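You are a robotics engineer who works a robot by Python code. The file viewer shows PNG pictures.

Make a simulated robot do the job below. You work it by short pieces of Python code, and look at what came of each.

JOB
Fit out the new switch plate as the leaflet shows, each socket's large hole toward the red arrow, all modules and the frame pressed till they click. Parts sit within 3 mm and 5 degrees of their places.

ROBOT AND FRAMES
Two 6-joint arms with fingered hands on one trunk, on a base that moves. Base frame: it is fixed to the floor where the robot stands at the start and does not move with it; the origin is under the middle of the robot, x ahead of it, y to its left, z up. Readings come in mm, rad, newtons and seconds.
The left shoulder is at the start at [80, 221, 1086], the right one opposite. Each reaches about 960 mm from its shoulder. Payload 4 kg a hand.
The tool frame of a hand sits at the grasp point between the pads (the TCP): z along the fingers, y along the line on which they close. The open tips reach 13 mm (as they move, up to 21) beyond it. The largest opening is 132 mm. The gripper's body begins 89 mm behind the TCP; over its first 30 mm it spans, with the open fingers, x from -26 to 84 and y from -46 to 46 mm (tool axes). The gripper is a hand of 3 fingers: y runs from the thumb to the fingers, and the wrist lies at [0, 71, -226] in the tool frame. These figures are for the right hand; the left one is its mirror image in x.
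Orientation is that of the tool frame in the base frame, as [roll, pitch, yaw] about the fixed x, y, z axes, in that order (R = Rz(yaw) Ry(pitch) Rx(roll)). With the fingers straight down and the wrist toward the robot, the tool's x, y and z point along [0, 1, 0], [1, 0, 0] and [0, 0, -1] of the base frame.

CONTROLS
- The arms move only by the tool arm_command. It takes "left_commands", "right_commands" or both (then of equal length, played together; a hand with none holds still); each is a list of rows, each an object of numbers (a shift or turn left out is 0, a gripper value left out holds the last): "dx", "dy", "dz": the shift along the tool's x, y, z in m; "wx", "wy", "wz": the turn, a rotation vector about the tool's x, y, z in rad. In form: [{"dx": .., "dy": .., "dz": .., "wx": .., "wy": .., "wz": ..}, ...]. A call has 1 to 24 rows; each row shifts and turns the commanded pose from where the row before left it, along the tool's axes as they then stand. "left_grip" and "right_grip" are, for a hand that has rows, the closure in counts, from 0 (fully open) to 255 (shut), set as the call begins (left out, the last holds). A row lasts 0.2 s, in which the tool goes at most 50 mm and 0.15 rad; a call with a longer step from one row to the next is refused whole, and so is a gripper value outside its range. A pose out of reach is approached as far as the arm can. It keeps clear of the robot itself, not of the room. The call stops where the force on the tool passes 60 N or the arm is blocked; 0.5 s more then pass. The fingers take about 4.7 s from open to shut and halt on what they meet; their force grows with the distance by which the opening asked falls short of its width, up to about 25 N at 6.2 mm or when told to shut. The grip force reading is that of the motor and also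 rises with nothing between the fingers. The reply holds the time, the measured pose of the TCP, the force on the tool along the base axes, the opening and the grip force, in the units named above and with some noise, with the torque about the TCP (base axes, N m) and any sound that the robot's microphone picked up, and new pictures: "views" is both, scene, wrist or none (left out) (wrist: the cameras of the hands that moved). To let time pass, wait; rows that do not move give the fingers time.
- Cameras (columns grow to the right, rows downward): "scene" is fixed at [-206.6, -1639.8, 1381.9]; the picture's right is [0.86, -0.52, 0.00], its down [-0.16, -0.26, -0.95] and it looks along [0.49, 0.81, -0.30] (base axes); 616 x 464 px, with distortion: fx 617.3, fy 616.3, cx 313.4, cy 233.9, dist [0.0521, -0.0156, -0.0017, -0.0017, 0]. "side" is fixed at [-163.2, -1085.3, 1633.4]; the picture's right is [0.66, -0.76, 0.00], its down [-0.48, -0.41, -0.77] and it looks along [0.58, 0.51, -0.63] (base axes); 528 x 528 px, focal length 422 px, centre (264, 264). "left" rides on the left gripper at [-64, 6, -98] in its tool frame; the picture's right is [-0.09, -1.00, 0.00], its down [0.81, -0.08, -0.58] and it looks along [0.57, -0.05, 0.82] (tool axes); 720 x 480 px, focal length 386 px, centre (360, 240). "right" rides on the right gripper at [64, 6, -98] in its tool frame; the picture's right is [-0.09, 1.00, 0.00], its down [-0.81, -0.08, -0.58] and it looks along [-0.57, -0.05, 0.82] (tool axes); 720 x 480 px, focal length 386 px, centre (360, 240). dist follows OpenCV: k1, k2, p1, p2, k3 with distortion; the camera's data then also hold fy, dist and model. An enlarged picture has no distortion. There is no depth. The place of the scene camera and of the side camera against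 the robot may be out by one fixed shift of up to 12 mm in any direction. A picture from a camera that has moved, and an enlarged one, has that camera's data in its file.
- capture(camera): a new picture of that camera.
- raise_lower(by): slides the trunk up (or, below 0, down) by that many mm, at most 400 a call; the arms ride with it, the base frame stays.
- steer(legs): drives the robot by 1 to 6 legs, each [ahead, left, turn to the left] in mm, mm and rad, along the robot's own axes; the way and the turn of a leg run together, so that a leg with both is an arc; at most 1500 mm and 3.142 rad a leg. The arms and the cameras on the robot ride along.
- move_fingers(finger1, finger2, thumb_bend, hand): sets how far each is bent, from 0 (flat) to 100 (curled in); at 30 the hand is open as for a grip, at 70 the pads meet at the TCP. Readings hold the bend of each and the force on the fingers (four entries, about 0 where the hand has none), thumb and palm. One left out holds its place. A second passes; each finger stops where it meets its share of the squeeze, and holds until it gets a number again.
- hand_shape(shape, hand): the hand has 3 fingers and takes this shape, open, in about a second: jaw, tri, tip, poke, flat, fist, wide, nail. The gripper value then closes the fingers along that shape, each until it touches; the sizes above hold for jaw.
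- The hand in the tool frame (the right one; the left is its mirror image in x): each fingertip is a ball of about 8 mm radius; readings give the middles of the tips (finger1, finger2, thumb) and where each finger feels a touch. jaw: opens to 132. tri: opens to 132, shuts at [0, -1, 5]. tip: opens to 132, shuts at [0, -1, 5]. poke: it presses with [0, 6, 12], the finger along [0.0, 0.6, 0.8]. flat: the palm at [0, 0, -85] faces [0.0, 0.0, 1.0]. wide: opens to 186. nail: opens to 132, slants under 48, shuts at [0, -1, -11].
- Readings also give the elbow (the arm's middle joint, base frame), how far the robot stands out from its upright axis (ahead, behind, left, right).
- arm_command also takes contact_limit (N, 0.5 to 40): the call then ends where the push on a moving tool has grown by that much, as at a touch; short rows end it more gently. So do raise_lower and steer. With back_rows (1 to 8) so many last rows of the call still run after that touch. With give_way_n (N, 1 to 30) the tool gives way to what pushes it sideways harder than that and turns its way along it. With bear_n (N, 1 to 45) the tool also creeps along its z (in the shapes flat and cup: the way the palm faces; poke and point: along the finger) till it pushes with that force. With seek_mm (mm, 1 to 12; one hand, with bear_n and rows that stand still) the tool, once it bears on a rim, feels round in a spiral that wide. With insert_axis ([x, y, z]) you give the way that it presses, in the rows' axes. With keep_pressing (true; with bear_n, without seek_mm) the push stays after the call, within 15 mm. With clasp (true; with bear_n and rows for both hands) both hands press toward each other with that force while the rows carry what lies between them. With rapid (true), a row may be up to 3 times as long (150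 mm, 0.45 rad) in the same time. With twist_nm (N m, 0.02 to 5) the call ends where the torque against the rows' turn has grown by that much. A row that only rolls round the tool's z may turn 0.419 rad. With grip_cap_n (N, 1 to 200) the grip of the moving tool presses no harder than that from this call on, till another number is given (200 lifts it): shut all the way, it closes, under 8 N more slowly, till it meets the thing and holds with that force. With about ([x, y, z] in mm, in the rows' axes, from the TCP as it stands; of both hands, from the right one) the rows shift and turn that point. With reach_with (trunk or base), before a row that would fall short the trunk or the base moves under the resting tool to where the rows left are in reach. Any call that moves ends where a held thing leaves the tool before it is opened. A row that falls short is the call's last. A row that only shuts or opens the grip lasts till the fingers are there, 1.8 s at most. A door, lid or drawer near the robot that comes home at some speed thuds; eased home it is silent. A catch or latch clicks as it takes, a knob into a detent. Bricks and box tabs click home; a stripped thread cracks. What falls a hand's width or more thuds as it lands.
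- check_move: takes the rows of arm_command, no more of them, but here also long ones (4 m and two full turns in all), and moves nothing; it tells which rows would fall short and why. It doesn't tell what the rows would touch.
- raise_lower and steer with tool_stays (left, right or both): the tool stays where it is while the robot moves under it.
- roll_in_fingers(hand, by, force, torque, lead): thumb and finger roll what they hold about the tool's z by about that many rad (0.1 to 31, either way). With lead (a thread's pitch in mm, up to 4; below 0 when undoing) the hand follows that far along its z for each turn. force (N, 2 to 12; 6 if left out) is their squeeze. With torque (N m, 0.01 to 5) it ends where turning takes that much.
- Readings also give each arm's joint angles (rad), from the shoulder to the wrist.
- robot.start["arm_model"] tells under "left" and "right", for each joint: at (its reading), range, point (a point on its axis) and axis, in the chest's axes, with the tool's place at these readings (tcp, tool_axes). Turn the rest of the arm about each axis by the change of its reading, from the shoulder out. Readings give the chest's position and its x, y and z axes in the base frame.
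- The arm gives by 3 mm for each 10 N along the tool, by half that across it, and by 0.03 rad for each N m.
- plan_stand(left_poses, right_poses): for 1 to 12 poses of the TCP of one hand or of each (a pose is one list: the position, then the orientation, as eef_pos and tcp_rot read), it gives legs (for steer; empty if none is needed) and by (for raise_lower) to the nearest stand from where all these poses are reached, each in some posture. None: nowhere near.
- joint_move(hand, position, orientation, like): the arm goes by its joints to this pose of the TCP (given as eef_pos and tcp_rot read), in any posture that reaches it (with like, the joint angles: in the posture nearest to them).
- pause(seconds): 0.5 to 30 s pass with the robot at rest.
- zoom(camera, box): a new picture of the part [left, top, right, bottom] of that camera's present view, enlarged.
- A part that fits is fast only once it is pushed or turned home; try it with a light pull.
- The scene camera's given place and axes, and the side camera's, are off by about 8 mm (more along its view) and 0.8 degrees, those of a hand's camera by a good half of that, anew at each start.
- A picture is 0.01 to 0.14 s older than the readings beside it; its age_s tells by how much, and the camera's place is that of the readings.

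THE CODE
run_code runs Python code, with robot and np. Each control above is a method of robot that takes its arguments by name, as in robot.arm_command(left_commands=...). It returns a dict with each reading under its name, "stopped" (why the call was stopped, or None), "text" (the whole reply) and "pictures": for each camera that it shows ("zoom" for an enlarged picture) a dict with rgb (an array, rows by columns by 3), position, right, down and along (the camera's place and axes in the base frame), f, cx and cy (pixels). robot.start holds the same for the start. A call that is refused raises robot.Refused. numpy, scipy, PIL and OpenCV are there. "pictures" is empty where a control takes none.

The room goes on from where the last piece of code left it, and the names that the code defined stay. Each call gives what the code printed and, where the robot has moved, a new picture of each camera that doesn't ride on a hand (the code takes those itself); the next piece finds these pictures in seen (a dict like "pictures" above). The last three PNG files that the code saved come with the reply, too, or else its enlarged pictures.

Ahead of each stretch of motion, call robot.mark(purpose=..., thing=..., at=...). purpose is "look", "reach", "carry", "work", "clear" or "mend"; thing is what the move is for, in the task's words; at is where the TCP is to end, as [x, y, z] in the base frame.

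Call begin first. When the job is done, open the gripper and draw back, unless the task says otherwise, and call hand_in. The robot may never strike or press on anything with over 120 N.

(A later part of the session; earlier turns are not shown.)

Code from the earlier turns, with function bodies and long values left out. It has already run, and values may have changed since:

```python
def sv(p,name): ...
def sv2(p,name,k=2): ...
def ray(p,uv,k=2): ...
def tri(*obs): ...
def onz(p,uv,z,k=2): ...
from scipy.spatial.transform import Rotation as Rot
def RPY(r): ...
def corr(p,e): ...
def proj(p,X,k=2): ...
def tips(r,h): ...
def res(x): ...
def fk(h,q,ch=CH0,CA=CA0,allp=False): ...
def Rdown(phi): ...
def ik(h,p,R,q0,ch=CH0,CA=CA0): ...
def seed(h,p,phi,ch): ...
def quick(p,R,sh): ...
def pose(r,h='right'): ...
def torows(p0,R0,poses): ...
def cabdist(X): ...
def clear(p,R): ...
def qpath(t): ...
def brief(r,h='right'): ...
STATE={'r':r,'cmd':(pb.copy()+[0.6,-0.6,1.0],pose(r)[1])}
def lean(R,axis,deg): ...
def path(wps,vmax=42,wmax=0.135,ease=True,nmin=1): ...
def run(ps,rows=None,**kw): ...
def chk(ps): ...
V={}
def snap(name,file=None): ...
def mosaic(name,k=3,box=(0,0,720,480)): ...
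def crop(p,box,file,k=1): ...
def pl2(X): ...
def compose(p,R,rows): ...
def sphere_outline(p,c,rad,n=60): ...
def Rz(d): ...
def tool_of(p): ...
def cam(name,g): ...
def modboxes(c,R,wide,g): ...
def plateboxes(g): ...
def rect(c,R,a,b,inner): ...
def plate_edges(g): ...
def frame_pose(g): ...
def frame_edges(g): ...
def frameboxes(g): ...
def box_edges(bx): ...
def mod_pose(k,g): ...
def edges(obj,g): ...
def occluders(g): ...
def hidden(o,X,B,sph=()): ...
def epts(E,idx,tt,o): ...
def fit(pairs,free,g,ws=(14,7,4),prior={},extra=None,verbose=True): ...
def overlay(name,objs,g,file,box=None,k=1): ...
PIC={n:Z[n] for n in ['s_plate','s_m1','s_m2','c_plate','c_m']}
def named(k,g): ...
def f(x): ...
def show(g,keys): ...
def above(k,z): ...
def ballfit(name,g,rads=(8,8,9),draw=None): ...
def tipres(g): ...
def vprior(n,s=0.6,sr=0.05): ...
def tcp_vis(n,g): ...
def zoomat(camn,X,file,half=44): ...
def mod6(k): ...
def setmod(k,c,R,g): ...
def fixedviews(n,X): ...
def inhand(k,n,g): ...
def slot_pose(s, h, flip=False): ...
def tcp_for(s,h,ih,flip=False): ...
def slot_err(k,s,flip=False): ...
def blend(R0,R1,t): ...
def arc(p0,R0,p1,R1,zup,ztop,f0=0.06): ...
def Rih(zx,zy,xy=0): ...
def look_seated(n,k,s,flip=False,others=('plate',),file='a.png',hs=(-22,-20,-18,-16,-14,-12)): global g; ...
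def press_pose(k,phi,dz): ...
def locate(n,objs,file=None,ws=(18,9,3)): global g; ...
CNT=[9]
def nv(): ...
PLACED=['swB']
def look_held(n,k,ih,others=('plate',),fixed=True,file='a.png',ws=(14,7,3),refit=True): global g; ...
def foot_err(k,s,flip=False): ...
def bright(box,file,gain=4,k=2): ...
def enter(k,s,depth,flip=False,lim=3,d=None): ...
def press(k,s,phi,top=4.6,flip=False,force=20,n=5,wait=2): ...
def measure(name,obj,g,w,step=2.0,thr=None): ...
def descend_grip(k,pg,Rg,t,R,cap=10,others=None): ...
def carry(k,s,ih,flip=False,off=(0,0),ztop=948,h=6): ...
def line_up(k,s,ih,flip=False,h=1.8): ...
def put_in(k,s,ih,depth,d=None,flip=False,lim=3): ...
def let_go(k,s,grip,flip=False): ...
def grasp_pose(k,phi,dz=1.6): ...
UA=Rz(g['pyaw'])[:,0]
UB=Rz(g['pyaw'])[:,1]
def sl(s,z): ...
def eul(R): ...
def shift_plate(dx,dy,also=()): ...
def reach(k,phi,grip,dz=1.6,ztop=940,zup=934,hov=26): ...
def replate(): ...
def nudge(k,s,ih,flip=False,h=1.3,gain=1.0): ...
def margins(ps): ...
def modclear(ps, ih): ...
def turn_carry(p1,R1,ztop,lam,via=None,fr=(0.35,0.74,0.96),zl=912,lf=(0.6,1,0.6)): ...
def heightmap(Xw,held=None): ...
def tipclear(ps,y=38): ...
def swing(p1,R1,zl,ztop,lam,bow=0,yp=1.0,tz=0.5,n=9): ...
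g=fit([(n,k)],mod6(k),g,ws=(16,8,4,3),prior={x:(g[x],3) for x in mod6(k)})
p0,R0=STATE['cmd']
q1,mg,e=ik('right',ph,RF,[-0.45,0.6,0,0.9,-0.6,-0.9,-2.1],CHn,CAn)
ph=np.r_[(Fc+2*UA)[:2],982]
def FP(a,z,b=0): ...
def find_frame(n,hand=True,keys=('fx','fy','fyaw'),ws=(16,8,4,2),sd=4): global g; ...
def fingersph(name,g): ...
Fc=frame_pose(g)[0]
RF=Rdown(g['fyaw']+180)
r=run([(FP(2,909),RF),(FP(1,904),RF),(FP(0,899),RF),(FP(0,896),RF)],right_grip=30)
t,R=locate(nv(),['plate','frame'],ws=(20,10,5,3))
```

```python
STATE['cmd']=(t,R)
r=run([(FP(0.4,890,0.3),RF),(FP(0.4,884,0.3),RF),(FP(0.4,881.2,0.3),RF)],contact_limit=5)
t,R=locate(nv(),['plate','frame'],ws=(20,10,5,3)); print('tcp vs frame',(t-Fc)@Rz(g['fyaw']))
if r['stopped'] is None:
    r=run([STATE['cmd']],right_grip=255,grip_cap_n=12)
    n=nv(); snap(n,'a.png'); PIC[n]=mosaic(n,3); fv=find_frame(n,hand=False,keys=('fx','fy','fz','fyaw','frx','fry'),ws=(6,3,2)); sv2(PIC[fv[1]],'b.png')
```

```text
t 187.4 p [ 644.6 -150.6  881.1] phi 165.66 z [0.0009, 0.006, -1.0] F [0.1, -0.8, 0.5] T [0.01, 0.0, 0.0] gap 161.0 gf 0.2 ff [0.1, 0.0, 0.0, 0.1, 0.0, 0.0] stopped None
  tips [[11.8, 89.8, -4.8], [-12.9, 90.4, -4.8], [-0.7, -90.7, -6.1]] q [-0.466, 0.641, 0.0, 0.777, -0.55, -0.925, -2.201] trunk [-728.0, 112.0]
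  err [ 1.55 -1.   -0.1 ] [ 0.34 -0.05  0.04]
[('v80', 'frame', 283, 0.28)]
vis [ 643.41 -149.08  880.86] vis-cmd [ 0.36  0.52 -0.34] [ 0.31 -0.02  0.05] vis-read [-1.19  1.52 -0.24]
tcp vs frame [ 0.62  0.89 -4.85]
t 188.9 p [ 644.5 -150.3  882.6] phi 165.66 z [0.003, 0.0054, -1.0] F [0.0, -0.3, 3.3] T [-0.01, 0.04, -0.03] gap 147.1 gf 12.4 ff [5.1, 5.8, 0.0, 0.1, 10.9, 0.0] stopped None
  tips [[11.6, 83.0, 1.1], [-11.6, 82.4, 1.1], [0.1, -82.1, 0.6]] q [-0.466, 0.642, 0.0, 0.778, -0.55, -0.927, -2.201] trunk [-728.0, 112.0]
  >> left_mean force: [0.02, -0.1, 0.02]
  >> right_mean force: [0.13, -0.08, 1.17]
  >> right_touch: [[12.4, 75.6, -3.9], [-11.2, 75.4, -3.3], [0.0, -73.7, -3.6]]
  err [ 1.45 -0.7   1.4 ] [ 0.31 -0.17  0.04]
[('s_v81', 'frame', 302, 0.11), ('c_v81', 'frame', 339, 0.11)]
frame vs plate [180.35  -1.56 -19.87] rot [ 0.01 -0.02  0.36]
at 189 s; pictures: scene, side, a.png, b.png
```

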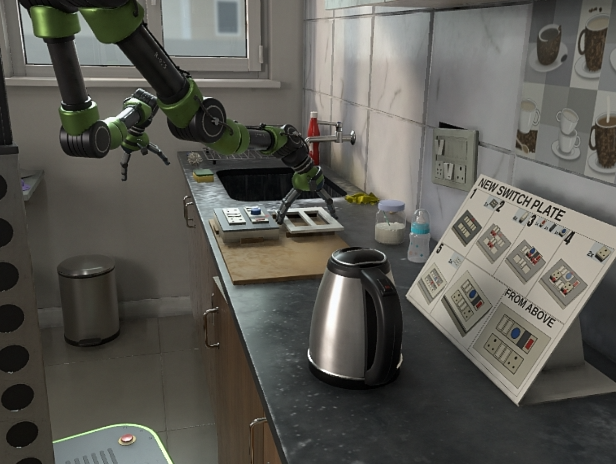

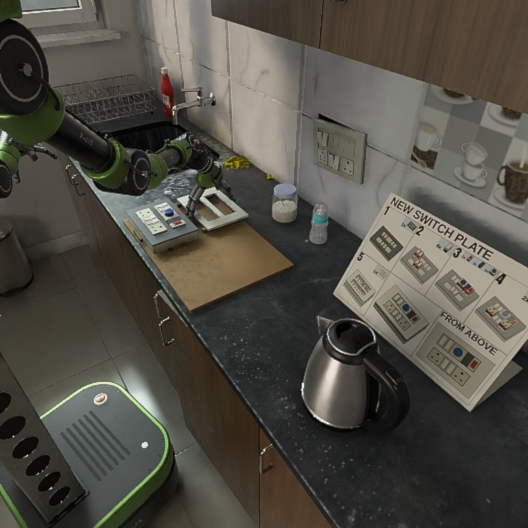

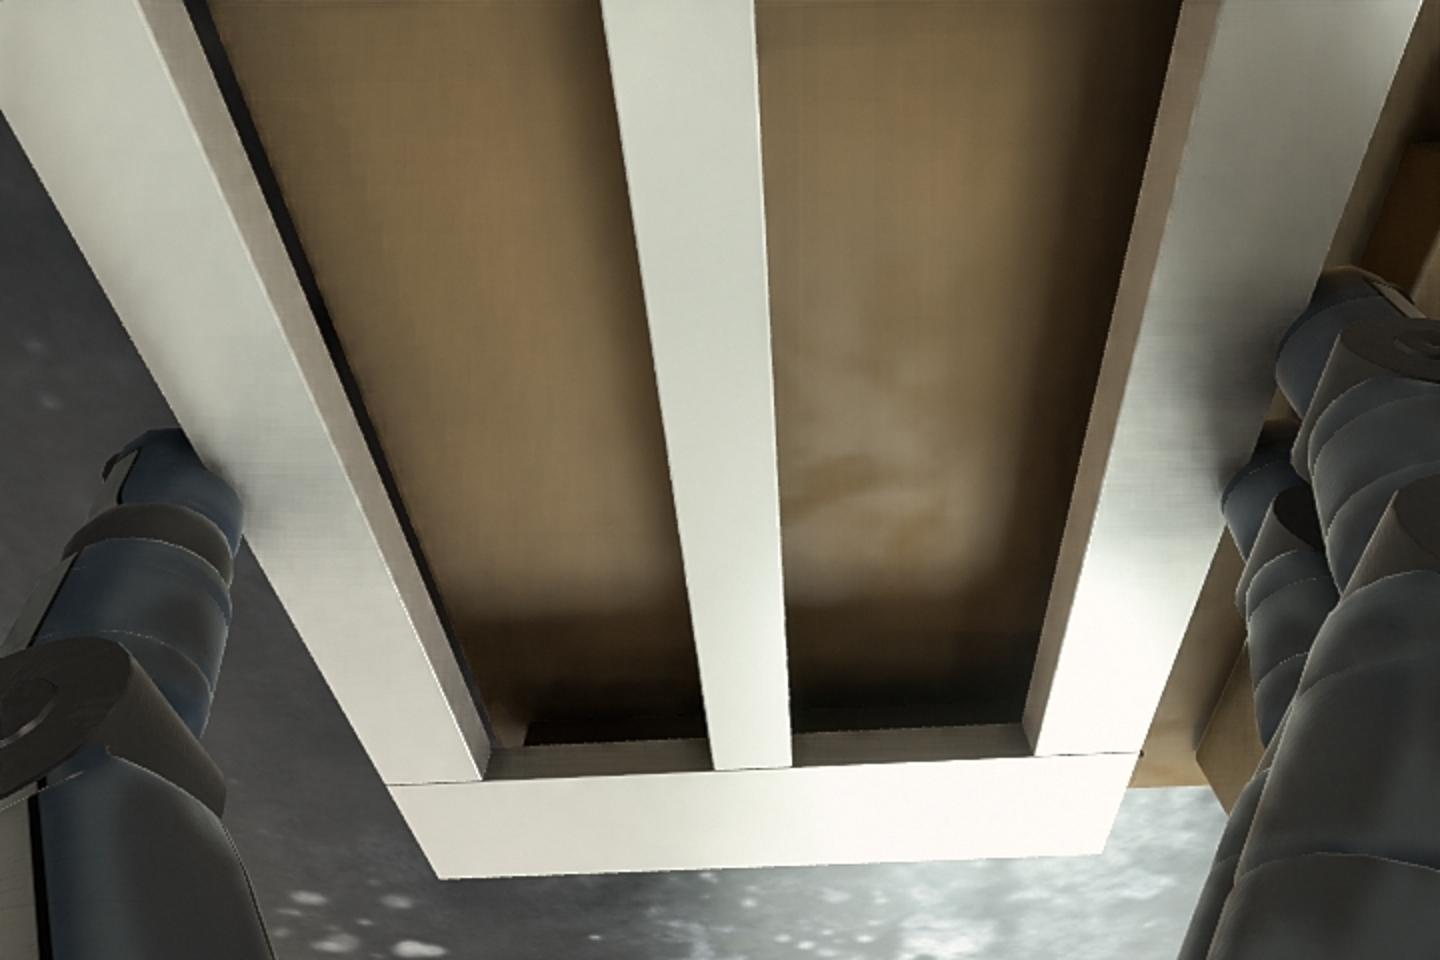

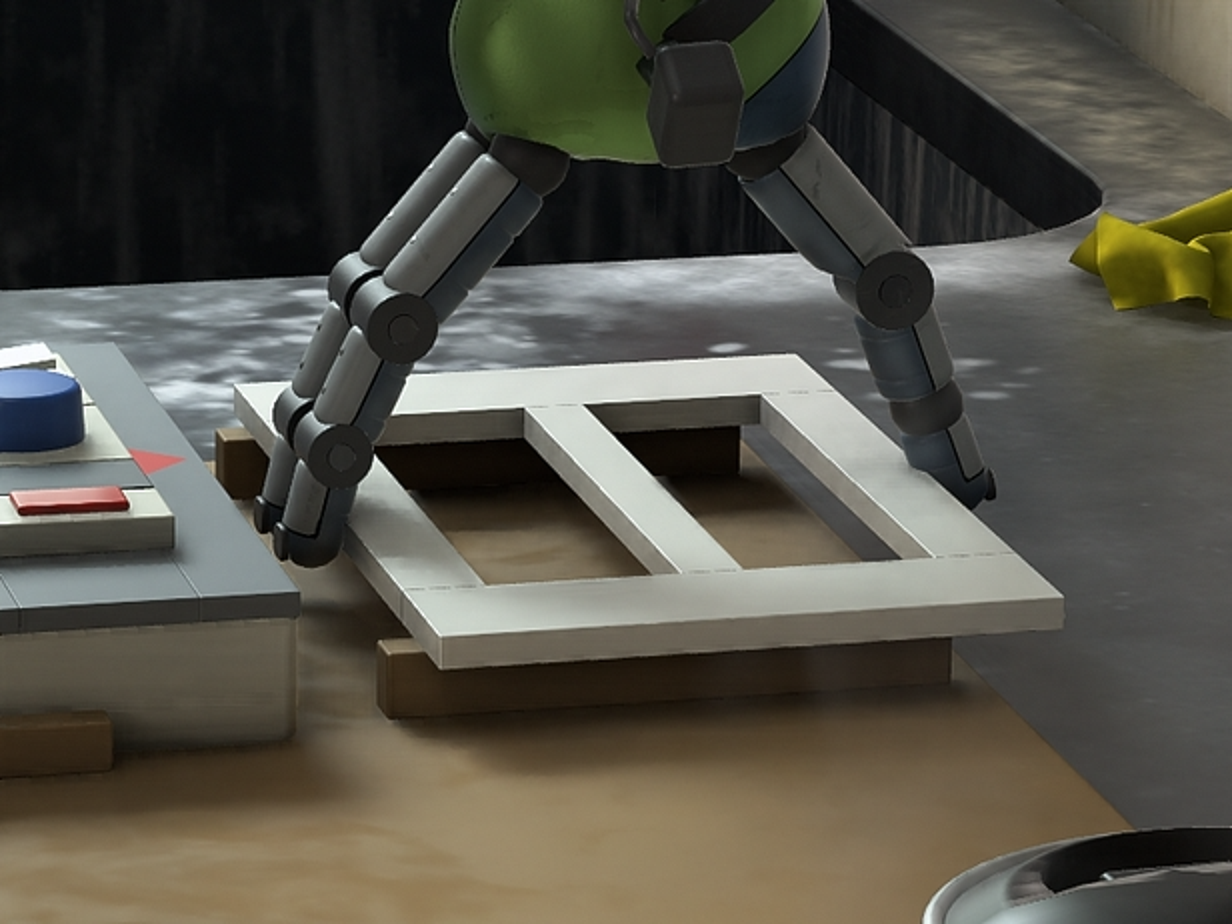

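```python
def frame_ih(n):
    t,R=tcp_vis(n,g); c,Rf=frame_pose(g); ih=(R.T@(c-t),R.T@Rf); print('frame in hand',ih[0],np.round(ih[1][:,0],4).tolist(),np.round(ih[1][:,2],4).tolist()); return ih
def set_frame(c,R):
    d={}; setmod('f',c,R,d); g.update(fx=d['fx'],fy=d['fy'],fz=d['fz'],frx=d['frx'],fry=d['fry'],fyaw=d['fw'])
F6=('fx','fy','fz','fyaw','frx','fry')
t,R=locate(nv(),['plate','frame'],ws=(14,7,3)); FH=frame_ih(f'v{CNT[0]}')
robot.mark(purpose='carry',thing='frame',at=[round(g['px']),round(g['py']),904])
p0,R0=STATE['cmd']
r=run([(p0+[0,0,z],R0) for z in (3,9,16)])
set_frame(STATE['cmd'][0]+R@FH[0],R@FH[1])
n=nv(); snap(n); PIC[n]=V[n]; fv=find_frame(n,hand=False,keys=F6,ws=(10,5,3,2)); overlay(fv[1],['frame'],g,'b.png',k=2)
t,R=locate(nv(),['plate','frame'],ws=(14,7,3)); FH=frame_ih(f'v{CNT[0]}')
```

```text
[('v82', 'frame', 271, 0.27)]
vis [ 643.72 -149.18  882.18] vis-cmd [0.67 0.42 0.98] [ 0.3  -0.14  0.06] vis-read [-0.78  1.12 -0.42]
frame in hand [ 0.88  0.85 -3.55] [0.0013, -1.0, 0.0007] [-0.0056, -0.0007, -1.0]
t 190.1 p [ 643.9 -147.3  897. ] phi 165.66 z [0.0004, 0.004, -1.0] F [-0.1, 0.7, -1.0] T [0.01, 0.01, -0.01] gap 146.8 gf 12.5 ff [5.1, 6.0, 0.0, 0.0, 10.9, 0.1] stopped None
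  tips [[12.6, 82.1, 0.9], [-11.6, 82.4, 1.1], [0.1, -82.1, 0.6]] q [-0.468, 0.625, 0.0, 0.853, -0.529, -0.979, -2.236] trunk [-728.0, 112.0]
  >> right_touch: [[13.1, 75.5, -3.0], [-11.3, 74.9, -2.8], [-0.4, -73.9, -3.2]]
  err [ 0.85  2.3  -0.2 ] [ 0.23 -0.02  0.04]
[('s_v83', 'frame', 301, 0.11), ('c_v83', 'frame', 339, 0.12)]
frame vs plate [179.38  -0.43  -5.47] rot [0.67 0.05 0.39]
[('v84', 'frame', 263, 0.28)]
vis [ 643.05 -147.91  897.11] vis-cmd [ 0.01  1.68 -0.09] [ 0.28 -0.05  0.07] vis-read [-0.85 -0.61  0.11]
frame in hand [ 0.81  0.85 -3.  ] [0.0011, -1.0, 0.0004] [0.0067, -0.0004, -1.0]
at 190 s; pictures: scene, side, b.png
```

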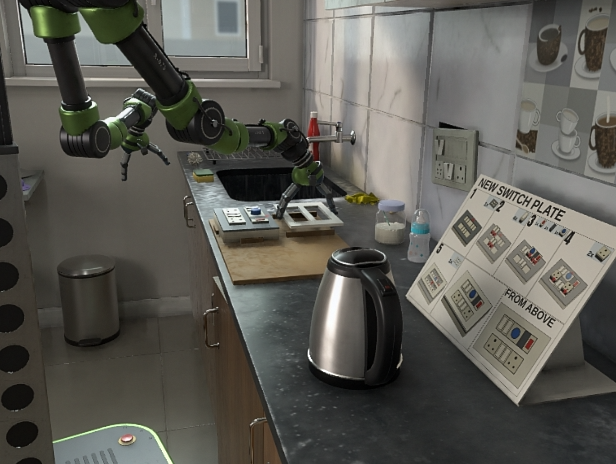

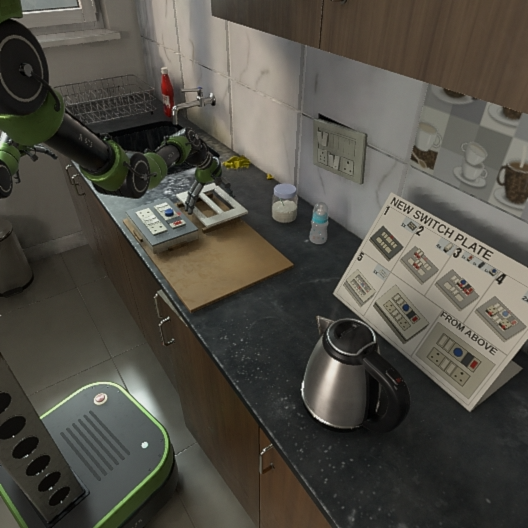

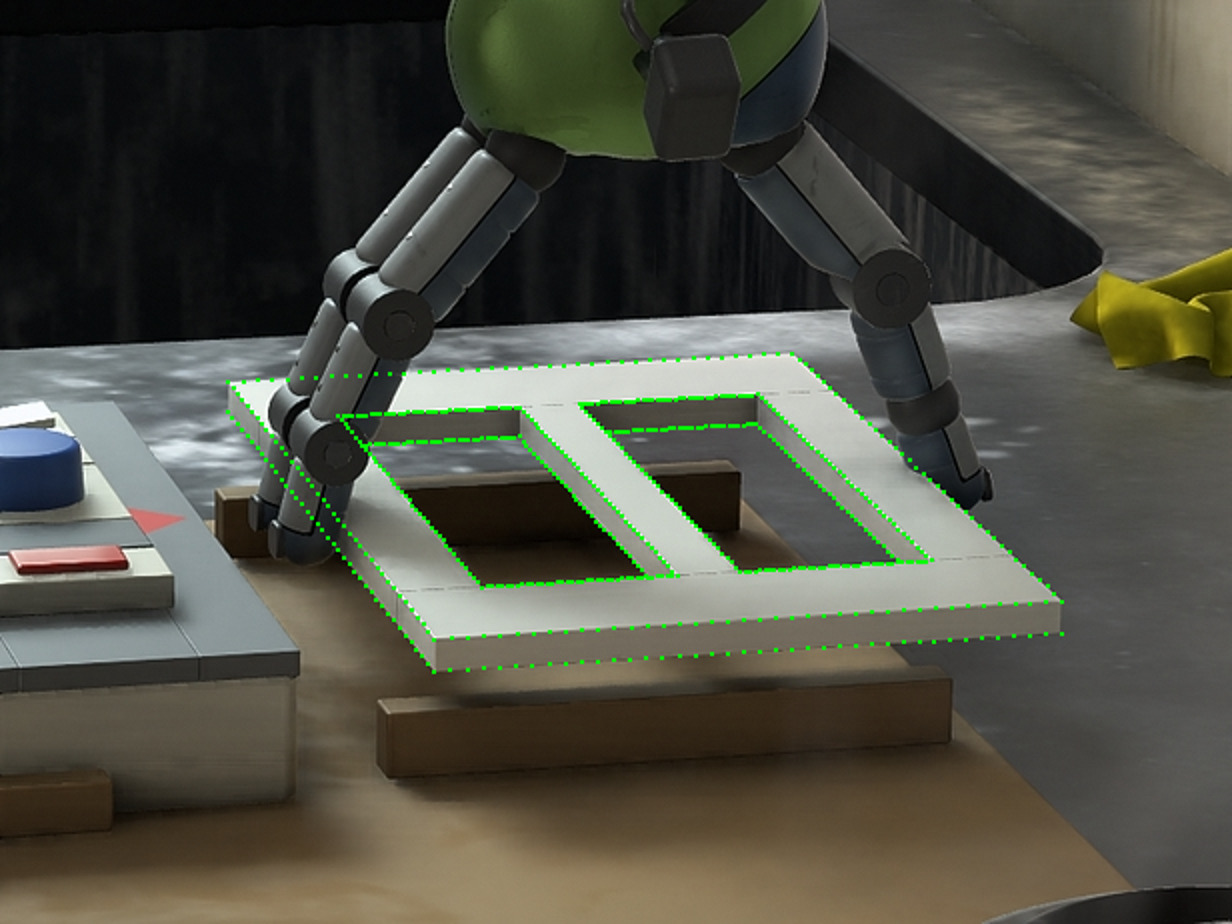

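```python
def ftcp(h):
    Rf=Rz(g['pyaw']); R=Rf@FH[1].T; return np.array([g['px'],g['py'],g['pz']+g['fh']+h])-R@FH[0],R
STATE['cmd']=(t,R); p0,R0=t,R; p1,R1=ftcp(13)
W=[(np.r_[(p0+(p1-p0)*0.02)[:2],920],blend(R0,R1,.2)),(np.r_[(p0+(p1-p0)*0.16)[:2],936],blend(R0,R1,.4)),(np.r_[(p0+(p1-p0)*0.8)[:2],937],R1),(np.r_[(p0+(p1-p0)*0.985)[:2],929],R1),(p1,R1)]
ps,rows=path(W,vmax=24); ps+=[ps[-1]]; print(np.array([np.r_[(x[0]-p1)@UA,x[0][2]] for x in ps]).T.round())
def look_frame(file='a.png'):
    global g,FH
    n=nv(); snap(n); PIC[n]=mosaic(n,3); g.update({x:m for x,(m,s) in vprior(n).items()})
    def put(): t,R=tcp_vis(n,g); set_frame(t+R@FH[0],R@FH[1])
    put(); g=fit([(n,o) for o in PLACED],list(vprior(n)),g,ws=(18,9,5,3),prior=vprior(n,1,0.1)); put()
    fv=find_frame(n,hand=False,keys=F6,ws=(6,3,2))
    gg=fit([(n,'frame')],list(F6),g,ws=(10,5,3),prior={k:(g[k],2) for k in F6}); print('hand-fixed',[round(float(gg[k]-g[k]),2) for k in F6])
    t,R=tcp_vis(n,g); print('vis-cmd',t-STATE['cmd'][0]); STATE['vis']=(t,R); FH=frame_ih(n)
    overlay(n,['frame']+PLACED,gg,file,k=0.7); overlay(fv[0],['frame'],g,'b.png',k=2); return gg
if chk(ps):
    r=run(ps); gg=look_frame()
```

```text
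[[179. 176. 167. 147. 124.  97.  70.  45.  23.   7.   1.  -0.  -0.]
 [908. 918. 930. 936. 936. 937. 937. 937. 936. 932. 926. 916. 916.]]
13 rows: every row is in reach cab 245
t 193.1 p [ 470.9 -102.4  914. ] phi 165.27 z [0.0031, -0.0101, -0.9999] F [0.6, 0.0, -1.2] T [0.04, -0.04, 0.01] gap 146.7 gf 12.2 ff [5.2, 6.1, 0.1, 0.0, 10.9, 0.1] stopped None
  tips [[12.6, 82.1, 0.9], [-11.6, 82.4, 1.1], [0.1, -82.1, 0.6]] q [-0.731, 0.244, 0.0, 1.496, -0.593, -1.349, -2.14] trunk [-728.0, 112.0]
  >> right_touch: [[12.4, 75.0, -2.4], [-11.3, 74.6, -3.2], [0.2, -73.8, -2.8]]
  err [ 1.2  -0.55 -1.57] [-0.2  -0.25 -0.04]
[('v85', 'swB', 23, 0.13), ('v85', 'swA', 23, 1.23), ('v85', 'swC', 50, 1.6), ('v85', 'swD', 51, 1.07), ('v85', 'lamp', 36, 1.68), ('v85', 'blank', 125, 0.4), ('v85', 'dim', 20, 0.96), ('v85', 'sockB', 84, 0.26), ('v85', 'sockA', 119, 0.42)]
[('s_v85', 'frame', 295, 0.13), ('c_v85', 'frame', 330, 0.15)]
frame vs plate [ 0.06 -0.07 12.59] rot [ 0.01 -0.4   0.  ]
[('v85', 'frame', 254, 0.19)]
hand-fixed [-0.38, -0.07, 0.01, -0.17, -0.09, -0.04]
vis-cmd [-0.27 -0.11 -0.39]
frame in hand [ 0.71  0.54 -2.98] [-0.002, -1.0, 0.0011] [0.0089, -0.0011, -1.0]
at 193 s; pictures: scene, side, a.png, b.png
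```

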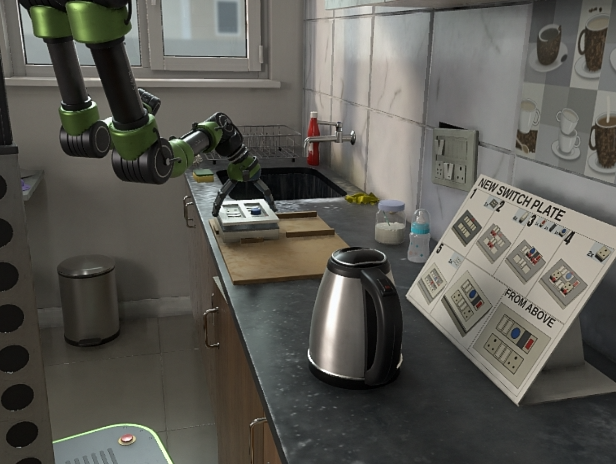

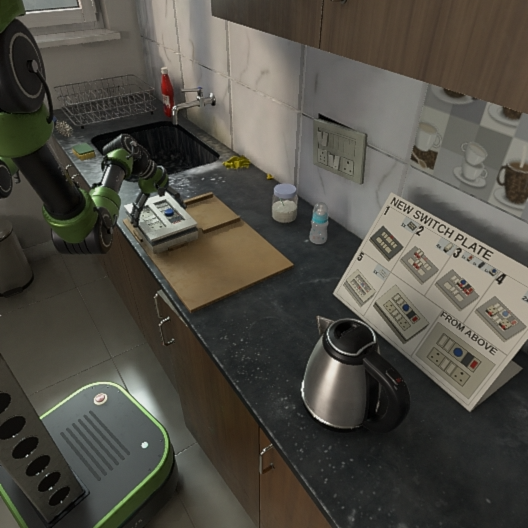

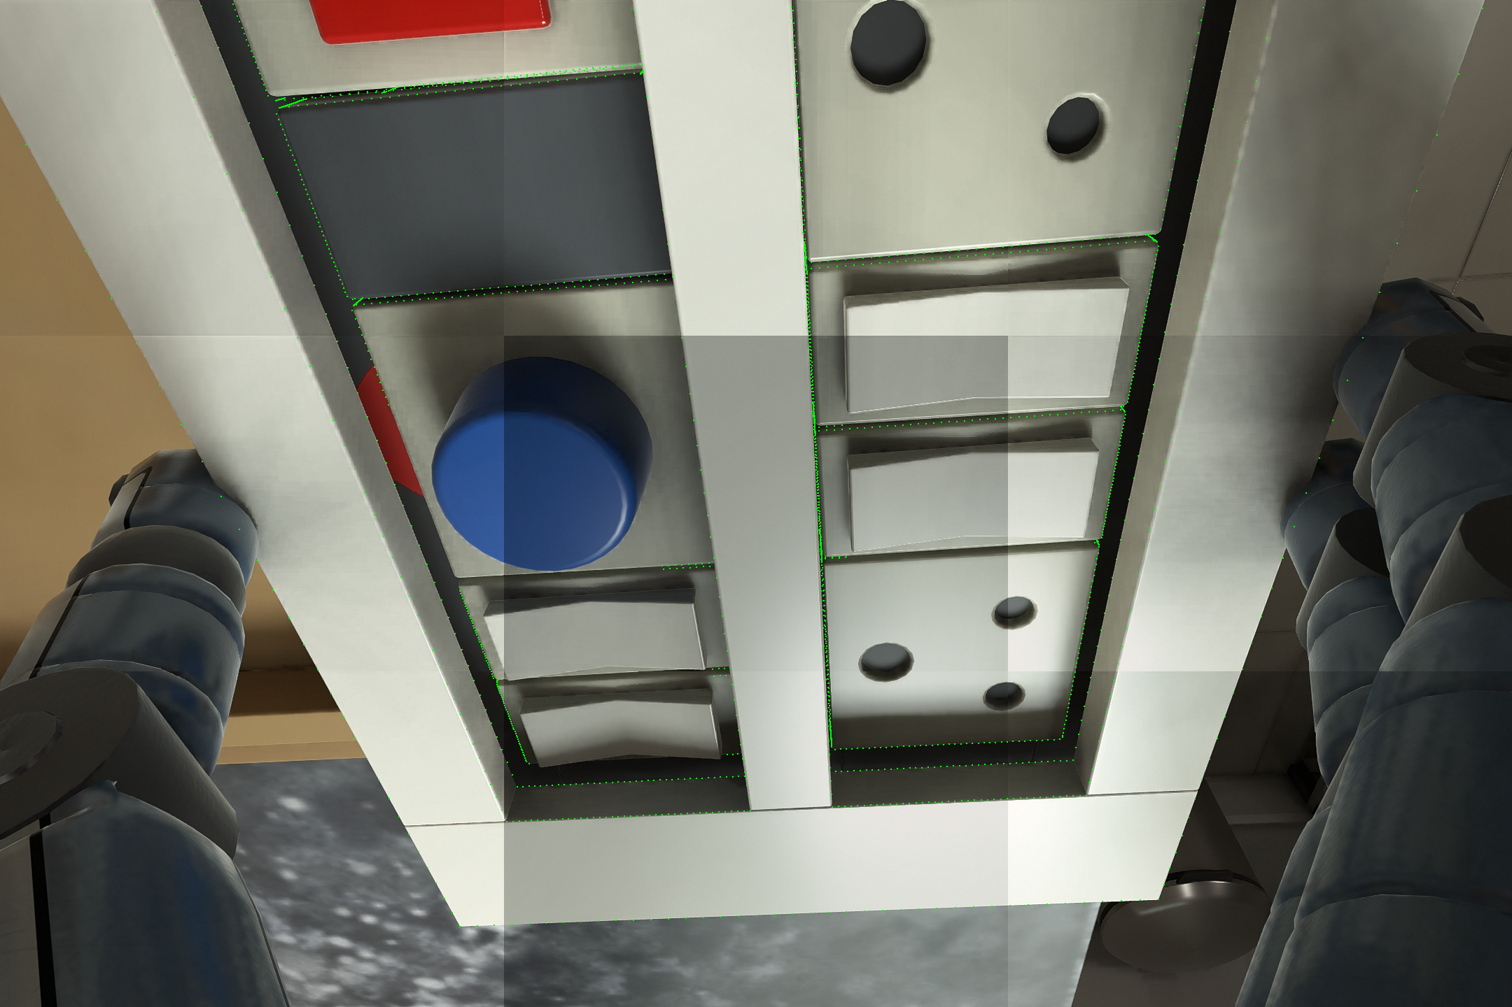

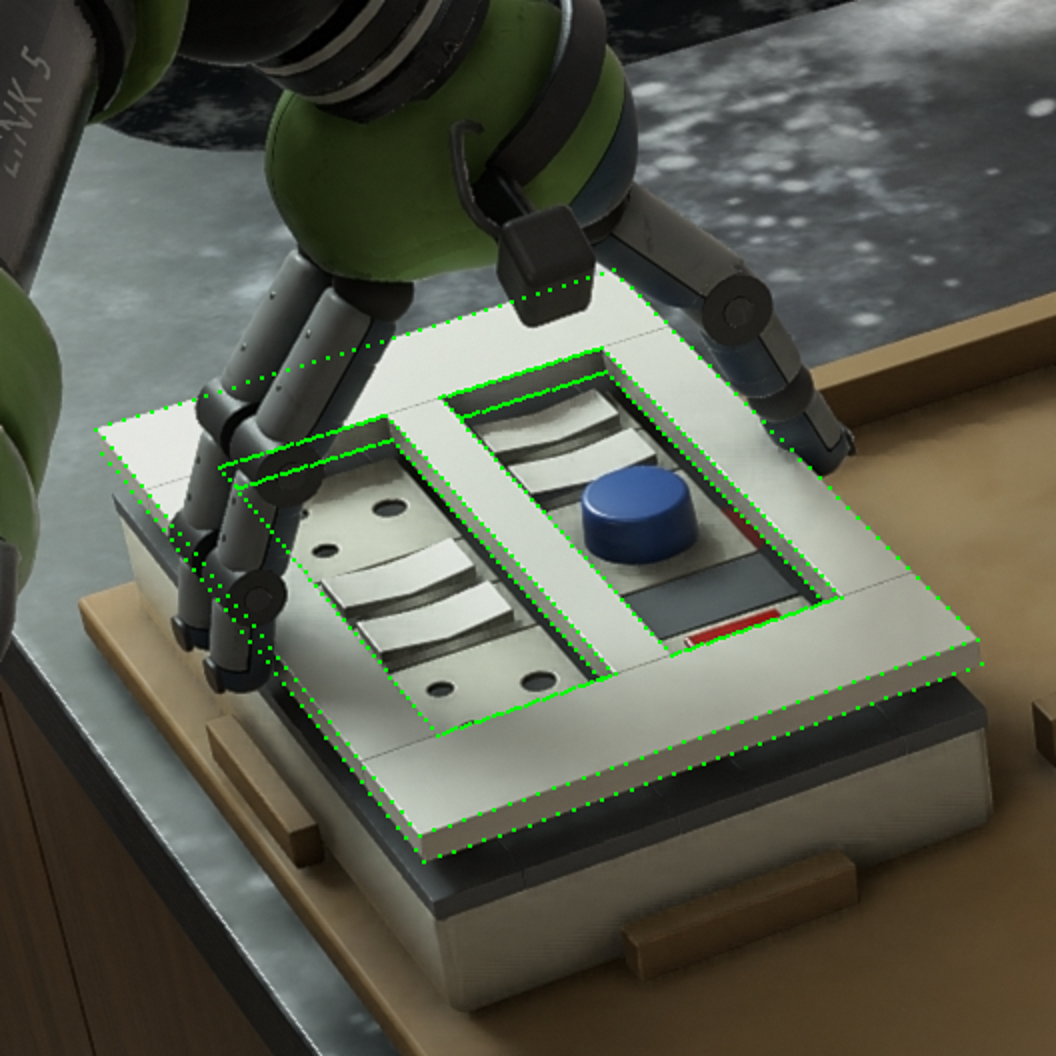

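```python
print(STATE['cmd'])
brief(STATE['r'])
print(STATE['r']['text'])
```

```text
(array([ 469.7 , -101.85,  915.57]), array([[-0.25, -0.97, -0.  ],
       [-0.97,  0.25, -0.01],
       [ 0.01, -0.  , -1.  ]]))
t 193.1 p [ 470.9 -102.4  914. ] phi 165.27 z [0.0031, -0.0101, -0.9999] F [0.6, 0.0, -1.2] T [0.04, -0.04, 0.01] gap 146.7 gf 12.2 ff [5.2, 6.1, 0.1, 0.0, 10.9, 0.1] stopped None
  tips [[12.6, 82.1, 0.9], [-11.6, 82.4, 1.1], [0.1, -82.1, 0.6]] q [-0.731, 0.244, 0.0, 1.496, -0.593, -1.349, -2.14] trunk [-728.0, 112.0]
  >> right_touch: [[12.4, 75.0, -2.4], [-11.3, 74.6, -3.2], [0.2, -73.8, -2.8]]
time_s: 193.1
left_eef_pos: [348.8, 438.4, 945.5]
left_tcp_rot: [2.779, -0.351, 1.633]
left_ft_force: [0.3, 1.3, 0.3]
left_torque: [-0.01, -0.03, 0.02]
left_finger_gap: 132.1
left_grip_force: 0.1
left_shape: jaw
left_bend: [30.0, 30.0, 30.0]
left_finger forces: [0.1, 0.1, 0.0, 0.0, 0.0, 0.0]
left_fingertips: [[-11.6, 73.7, 4.9], [12.4, 74.2, 5.8], [0.4, -74.6, 3.4]]
left_joint angles: [0.822, 0.127, 0.0, 1.73, -0.499, -1.838, -0.838]
left_elbow: [106.7, 105.9, 1107.0]
right_eef_pos: [470.9, -102.4, 914.0]
right_tcp_rot: [-3.136, -0.009, -1.828]
right_ft_force: [0.6, 0.0, -1.2]
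right_torque: [0.04, -0.04, 0.01]
right_finger_gap: 146.7
right_grip_force: 12.2
right_shape: wide
right_bend: [22.0, 23.0, 31.0]
right_finger forces: [5.2, 6.1, 0.1, 0.0, 10.9, 0.1]
right_fingertips: [[12.6, 82.1, 0.9], [-11.6, 82.4, 1.1], [0.1, -82.1, 0.6]]
right_touch: [[12.4, 75.0, -2.4], [-11.3, 74.6, -3.2], [0.2, -73.8, -2.8]]
right_joint angles: [-0.731, 0.244, 0.0, 1.496, -0.593, -1.349, -2.14]
right_elbow: [143.8, -314.3, 1122.9]
right joints allow a turn about the tool's z of: [1.222, -0.698]
trunk travel left (down, up): [-728.0, 112.0]
robot x, y, heading: [-32.1, -173.8, -0.004]
stands out: [595.0, 290.0, 634.0, 320.0]
chest position: [-28.7, -175.2, 1475.5]
chest axes: [[1.0, -0.0016, -0.002], [0.0016, 1.0, -0.0015], [0.002, 0.0015, 1.0]]
at 193 s; pictures: none, as the robot has not moved
```

```python
p0,R0=STATE['cmd']
robot.mark(purpose="carry",thing="frame",at=[float(p0[0]),float(p0[1]),float(p0[2]-11)])
ps=[(p0-np.array([0,0,d]),R0) for d in (2,4,6,8,9.5,11)]
r=run(ps,contact_limit=3)
gg=look_frame()
```

```text
t 194.7 p [ 470.6 -103.2  903.5] phi 165.15 z [0.0031, -0.0101, -0.9999] F [0.9, 1.6, 0.2] T [-0.01, 0.05, 0.0] gap 148.5 gf 11.7 ff [5.1, 6.0, 0.1, 0.0, 11.1, 0.0] stopped None
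  tips [[12.5, 81.5, 0.6], [-11.6, 82.4, 1.1], [0.1, -82.1, 0.6]] q [-0.73, 0.243, 0.0, 1.468, -0.595, -1.323, -2.122] trunk [-728.0, 112.0]
  >> right_touch: [[11.2, 75.2, -3.3], [-11.1, 75.2, -3.0], [-0.4, -74.7, -2.5]]
  err [ 0.9  -1.35 -1.07] [-0.2  -0.25 -0.16]
[('v86', 'swB', 24, 0.37), ('v86', 'swA', 22, 1.23), ('v86', 'swC', 43, 2.15), ('v86', 'swD', 30, 1.28), ('v86', 'lamp', 41, 1.15), ('v86', 'blank', 99, 0.93), ('v86', 'dim', 21, 0.33), ('v86', 'sockB', 66, 0.26), ('v86', 'sockA', 118, 0.45)]
[('s_v86', 'frame', 194, 0.28), ('c_v86', 'frame', 226, 0.2)]
frame vs plate [-0.13  0.01  1.95] rot [-0.22 -0.26 -0.09]
[('v86', 'frame', 138, 0.21)]
hand-fixed [-0.52, -0.53, 0.39, -0.08, -0.04, -0.04]
vis-cmd [-0.57 -0.51  0.12]
frame in hand [ 0.18  0.53 -2.84] [-0.0008, -1.0, 0.0049] [0.0064, -0.0049, -1.0]
at 195 s; pictures: scene, side, a.png, b.png
```

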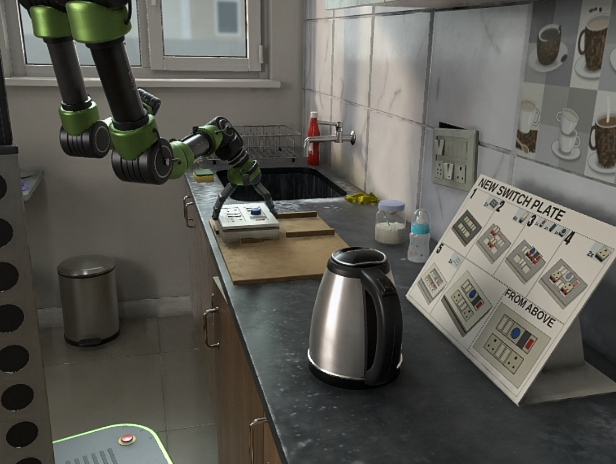

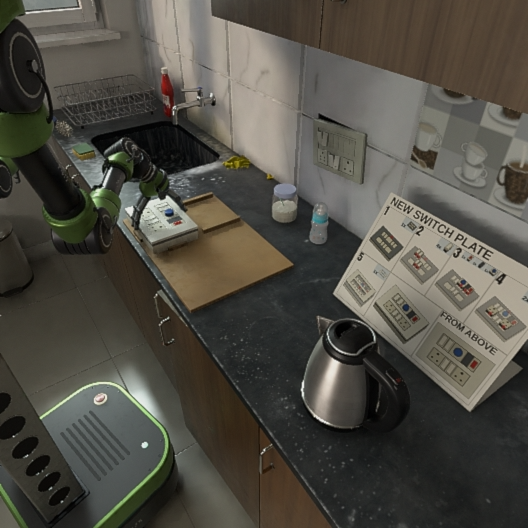

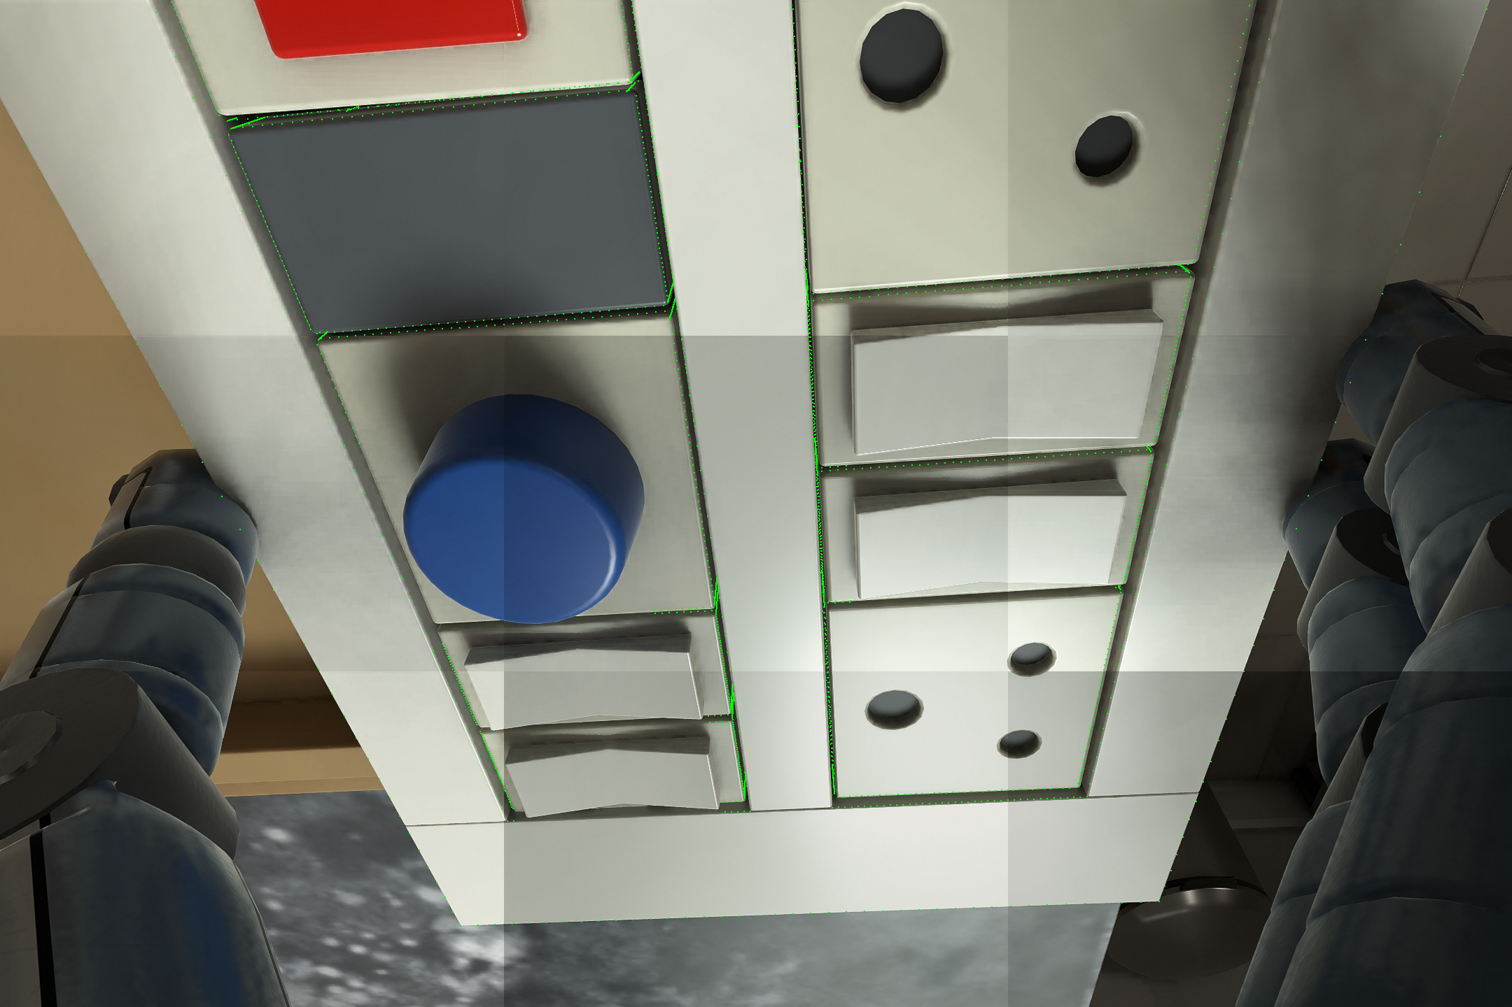

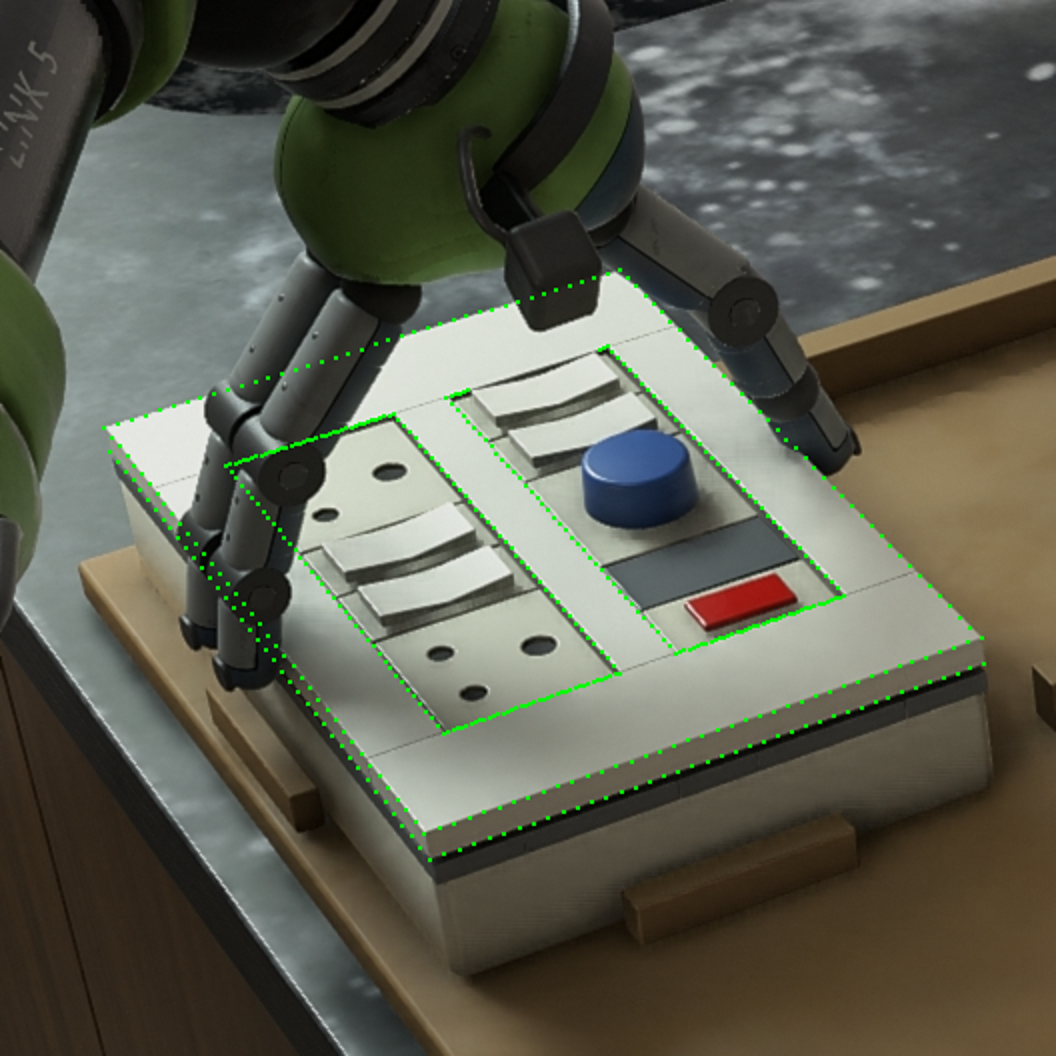

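```python
p0,R0=STATE['cmd']
robot.mark(purpose="work",thing="frame",at=[float(p0[0]),float(p0[1]),float(p0[2]-3)])
ps=[(p0-np.array([0,0,d]),R0) for d in (0.5,1.5,3,4.5,6,7.5,9,10)]
r=run(ps,contact_limit=25,right_grip=255,grip_cap_n=24)
print(r['text'][:400])
gg=look_frame()
```

```text
t 196.5 p [ 472.4 -101.8  902.7] phi 165.15 z [0.0082, -0.0063, -0.9999] F [0.1, -0.4, 16.5] T [0.06, 0.07, 0.02] gap 151.5 gf 24.3 ff [11.4, 12.9, 0.1, 0.0, 24.1, 0.0] stopped None
  tips [[12.5, 81.5, 0.6], [-12.0, 82.1, 0.3], [-0.4, -80.6, 0.4]] q [-0.728, 0.246, 0.0, 1.456, -0.595, -1.312, -2.117] trunk [-728.0, 112.0]
  >> right_touch: [[12.0, 75.8, -5.4], [-10.8, 76.0, -5.5], [0.2, -73.1, -4.2]]
  err [2.7  0.05 8.13] [ 0.02 -0.55 -0.16]
time_s: 196.5
left_eef_pos: [347.7, 437.9, 946.2]
left_tcp_rot: [2.779, -0.352, 1.633]
left_ft_force: [-0.2, 1.3, 0.3]
left_torque: [0.03, 0.02, 0.02]
left_finger_gap: 132.1
left_grip_force: 0.1
left_shape: jaw
left_bend: [30.0, 30.0, 30.0]
left_finger forces: [0.0, 0.1, 0.0, 0.0, 0.0, 0.0]
left_fingertips: [[-11.6, 73.7, 4.9], [12.4, 74.2, 5.8], [0.4, -74.6, 3.4]]
left_joint angles: [0.822, 0.129
[('v87', 'swB', 24, 0.44), ('v87', 'swA', 22, 0.75), ('v87', 'swC', 40, 0.45), ('v87', 'swD', 49, 0.75), ('v87', 'lamp', 35, 1.33), ('v87', 'blank', 96, 0.66), ('v87', 'dim', 20, 0.34), ('v87', 'sockB', 85, 1.36), ('v87', 'sockA', 64, 0.16)]
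[('s_v87', 'frame', 199, 0.27), ('c_v87', 'frame', 228, 0.11)]
frame vs plate [-0.26 -0.34  1.34] rot [ 0.   -0.05 -0.1 ]
[('v87', 'frame', 140, 0.22)]
hand-fixed [0.06, 0.04, 0.21, -0.09, -0.04, -0.03]
vis-cmd [ 0.25 -0.3   8.41]
frame in hand [ 0.93  1.39 -3.94] [-0.0005, -1.0, 0.0087] [0.0048, -0.0087, -1.0]
at 197 s; pictures: scene, side, a.png, b.png
```

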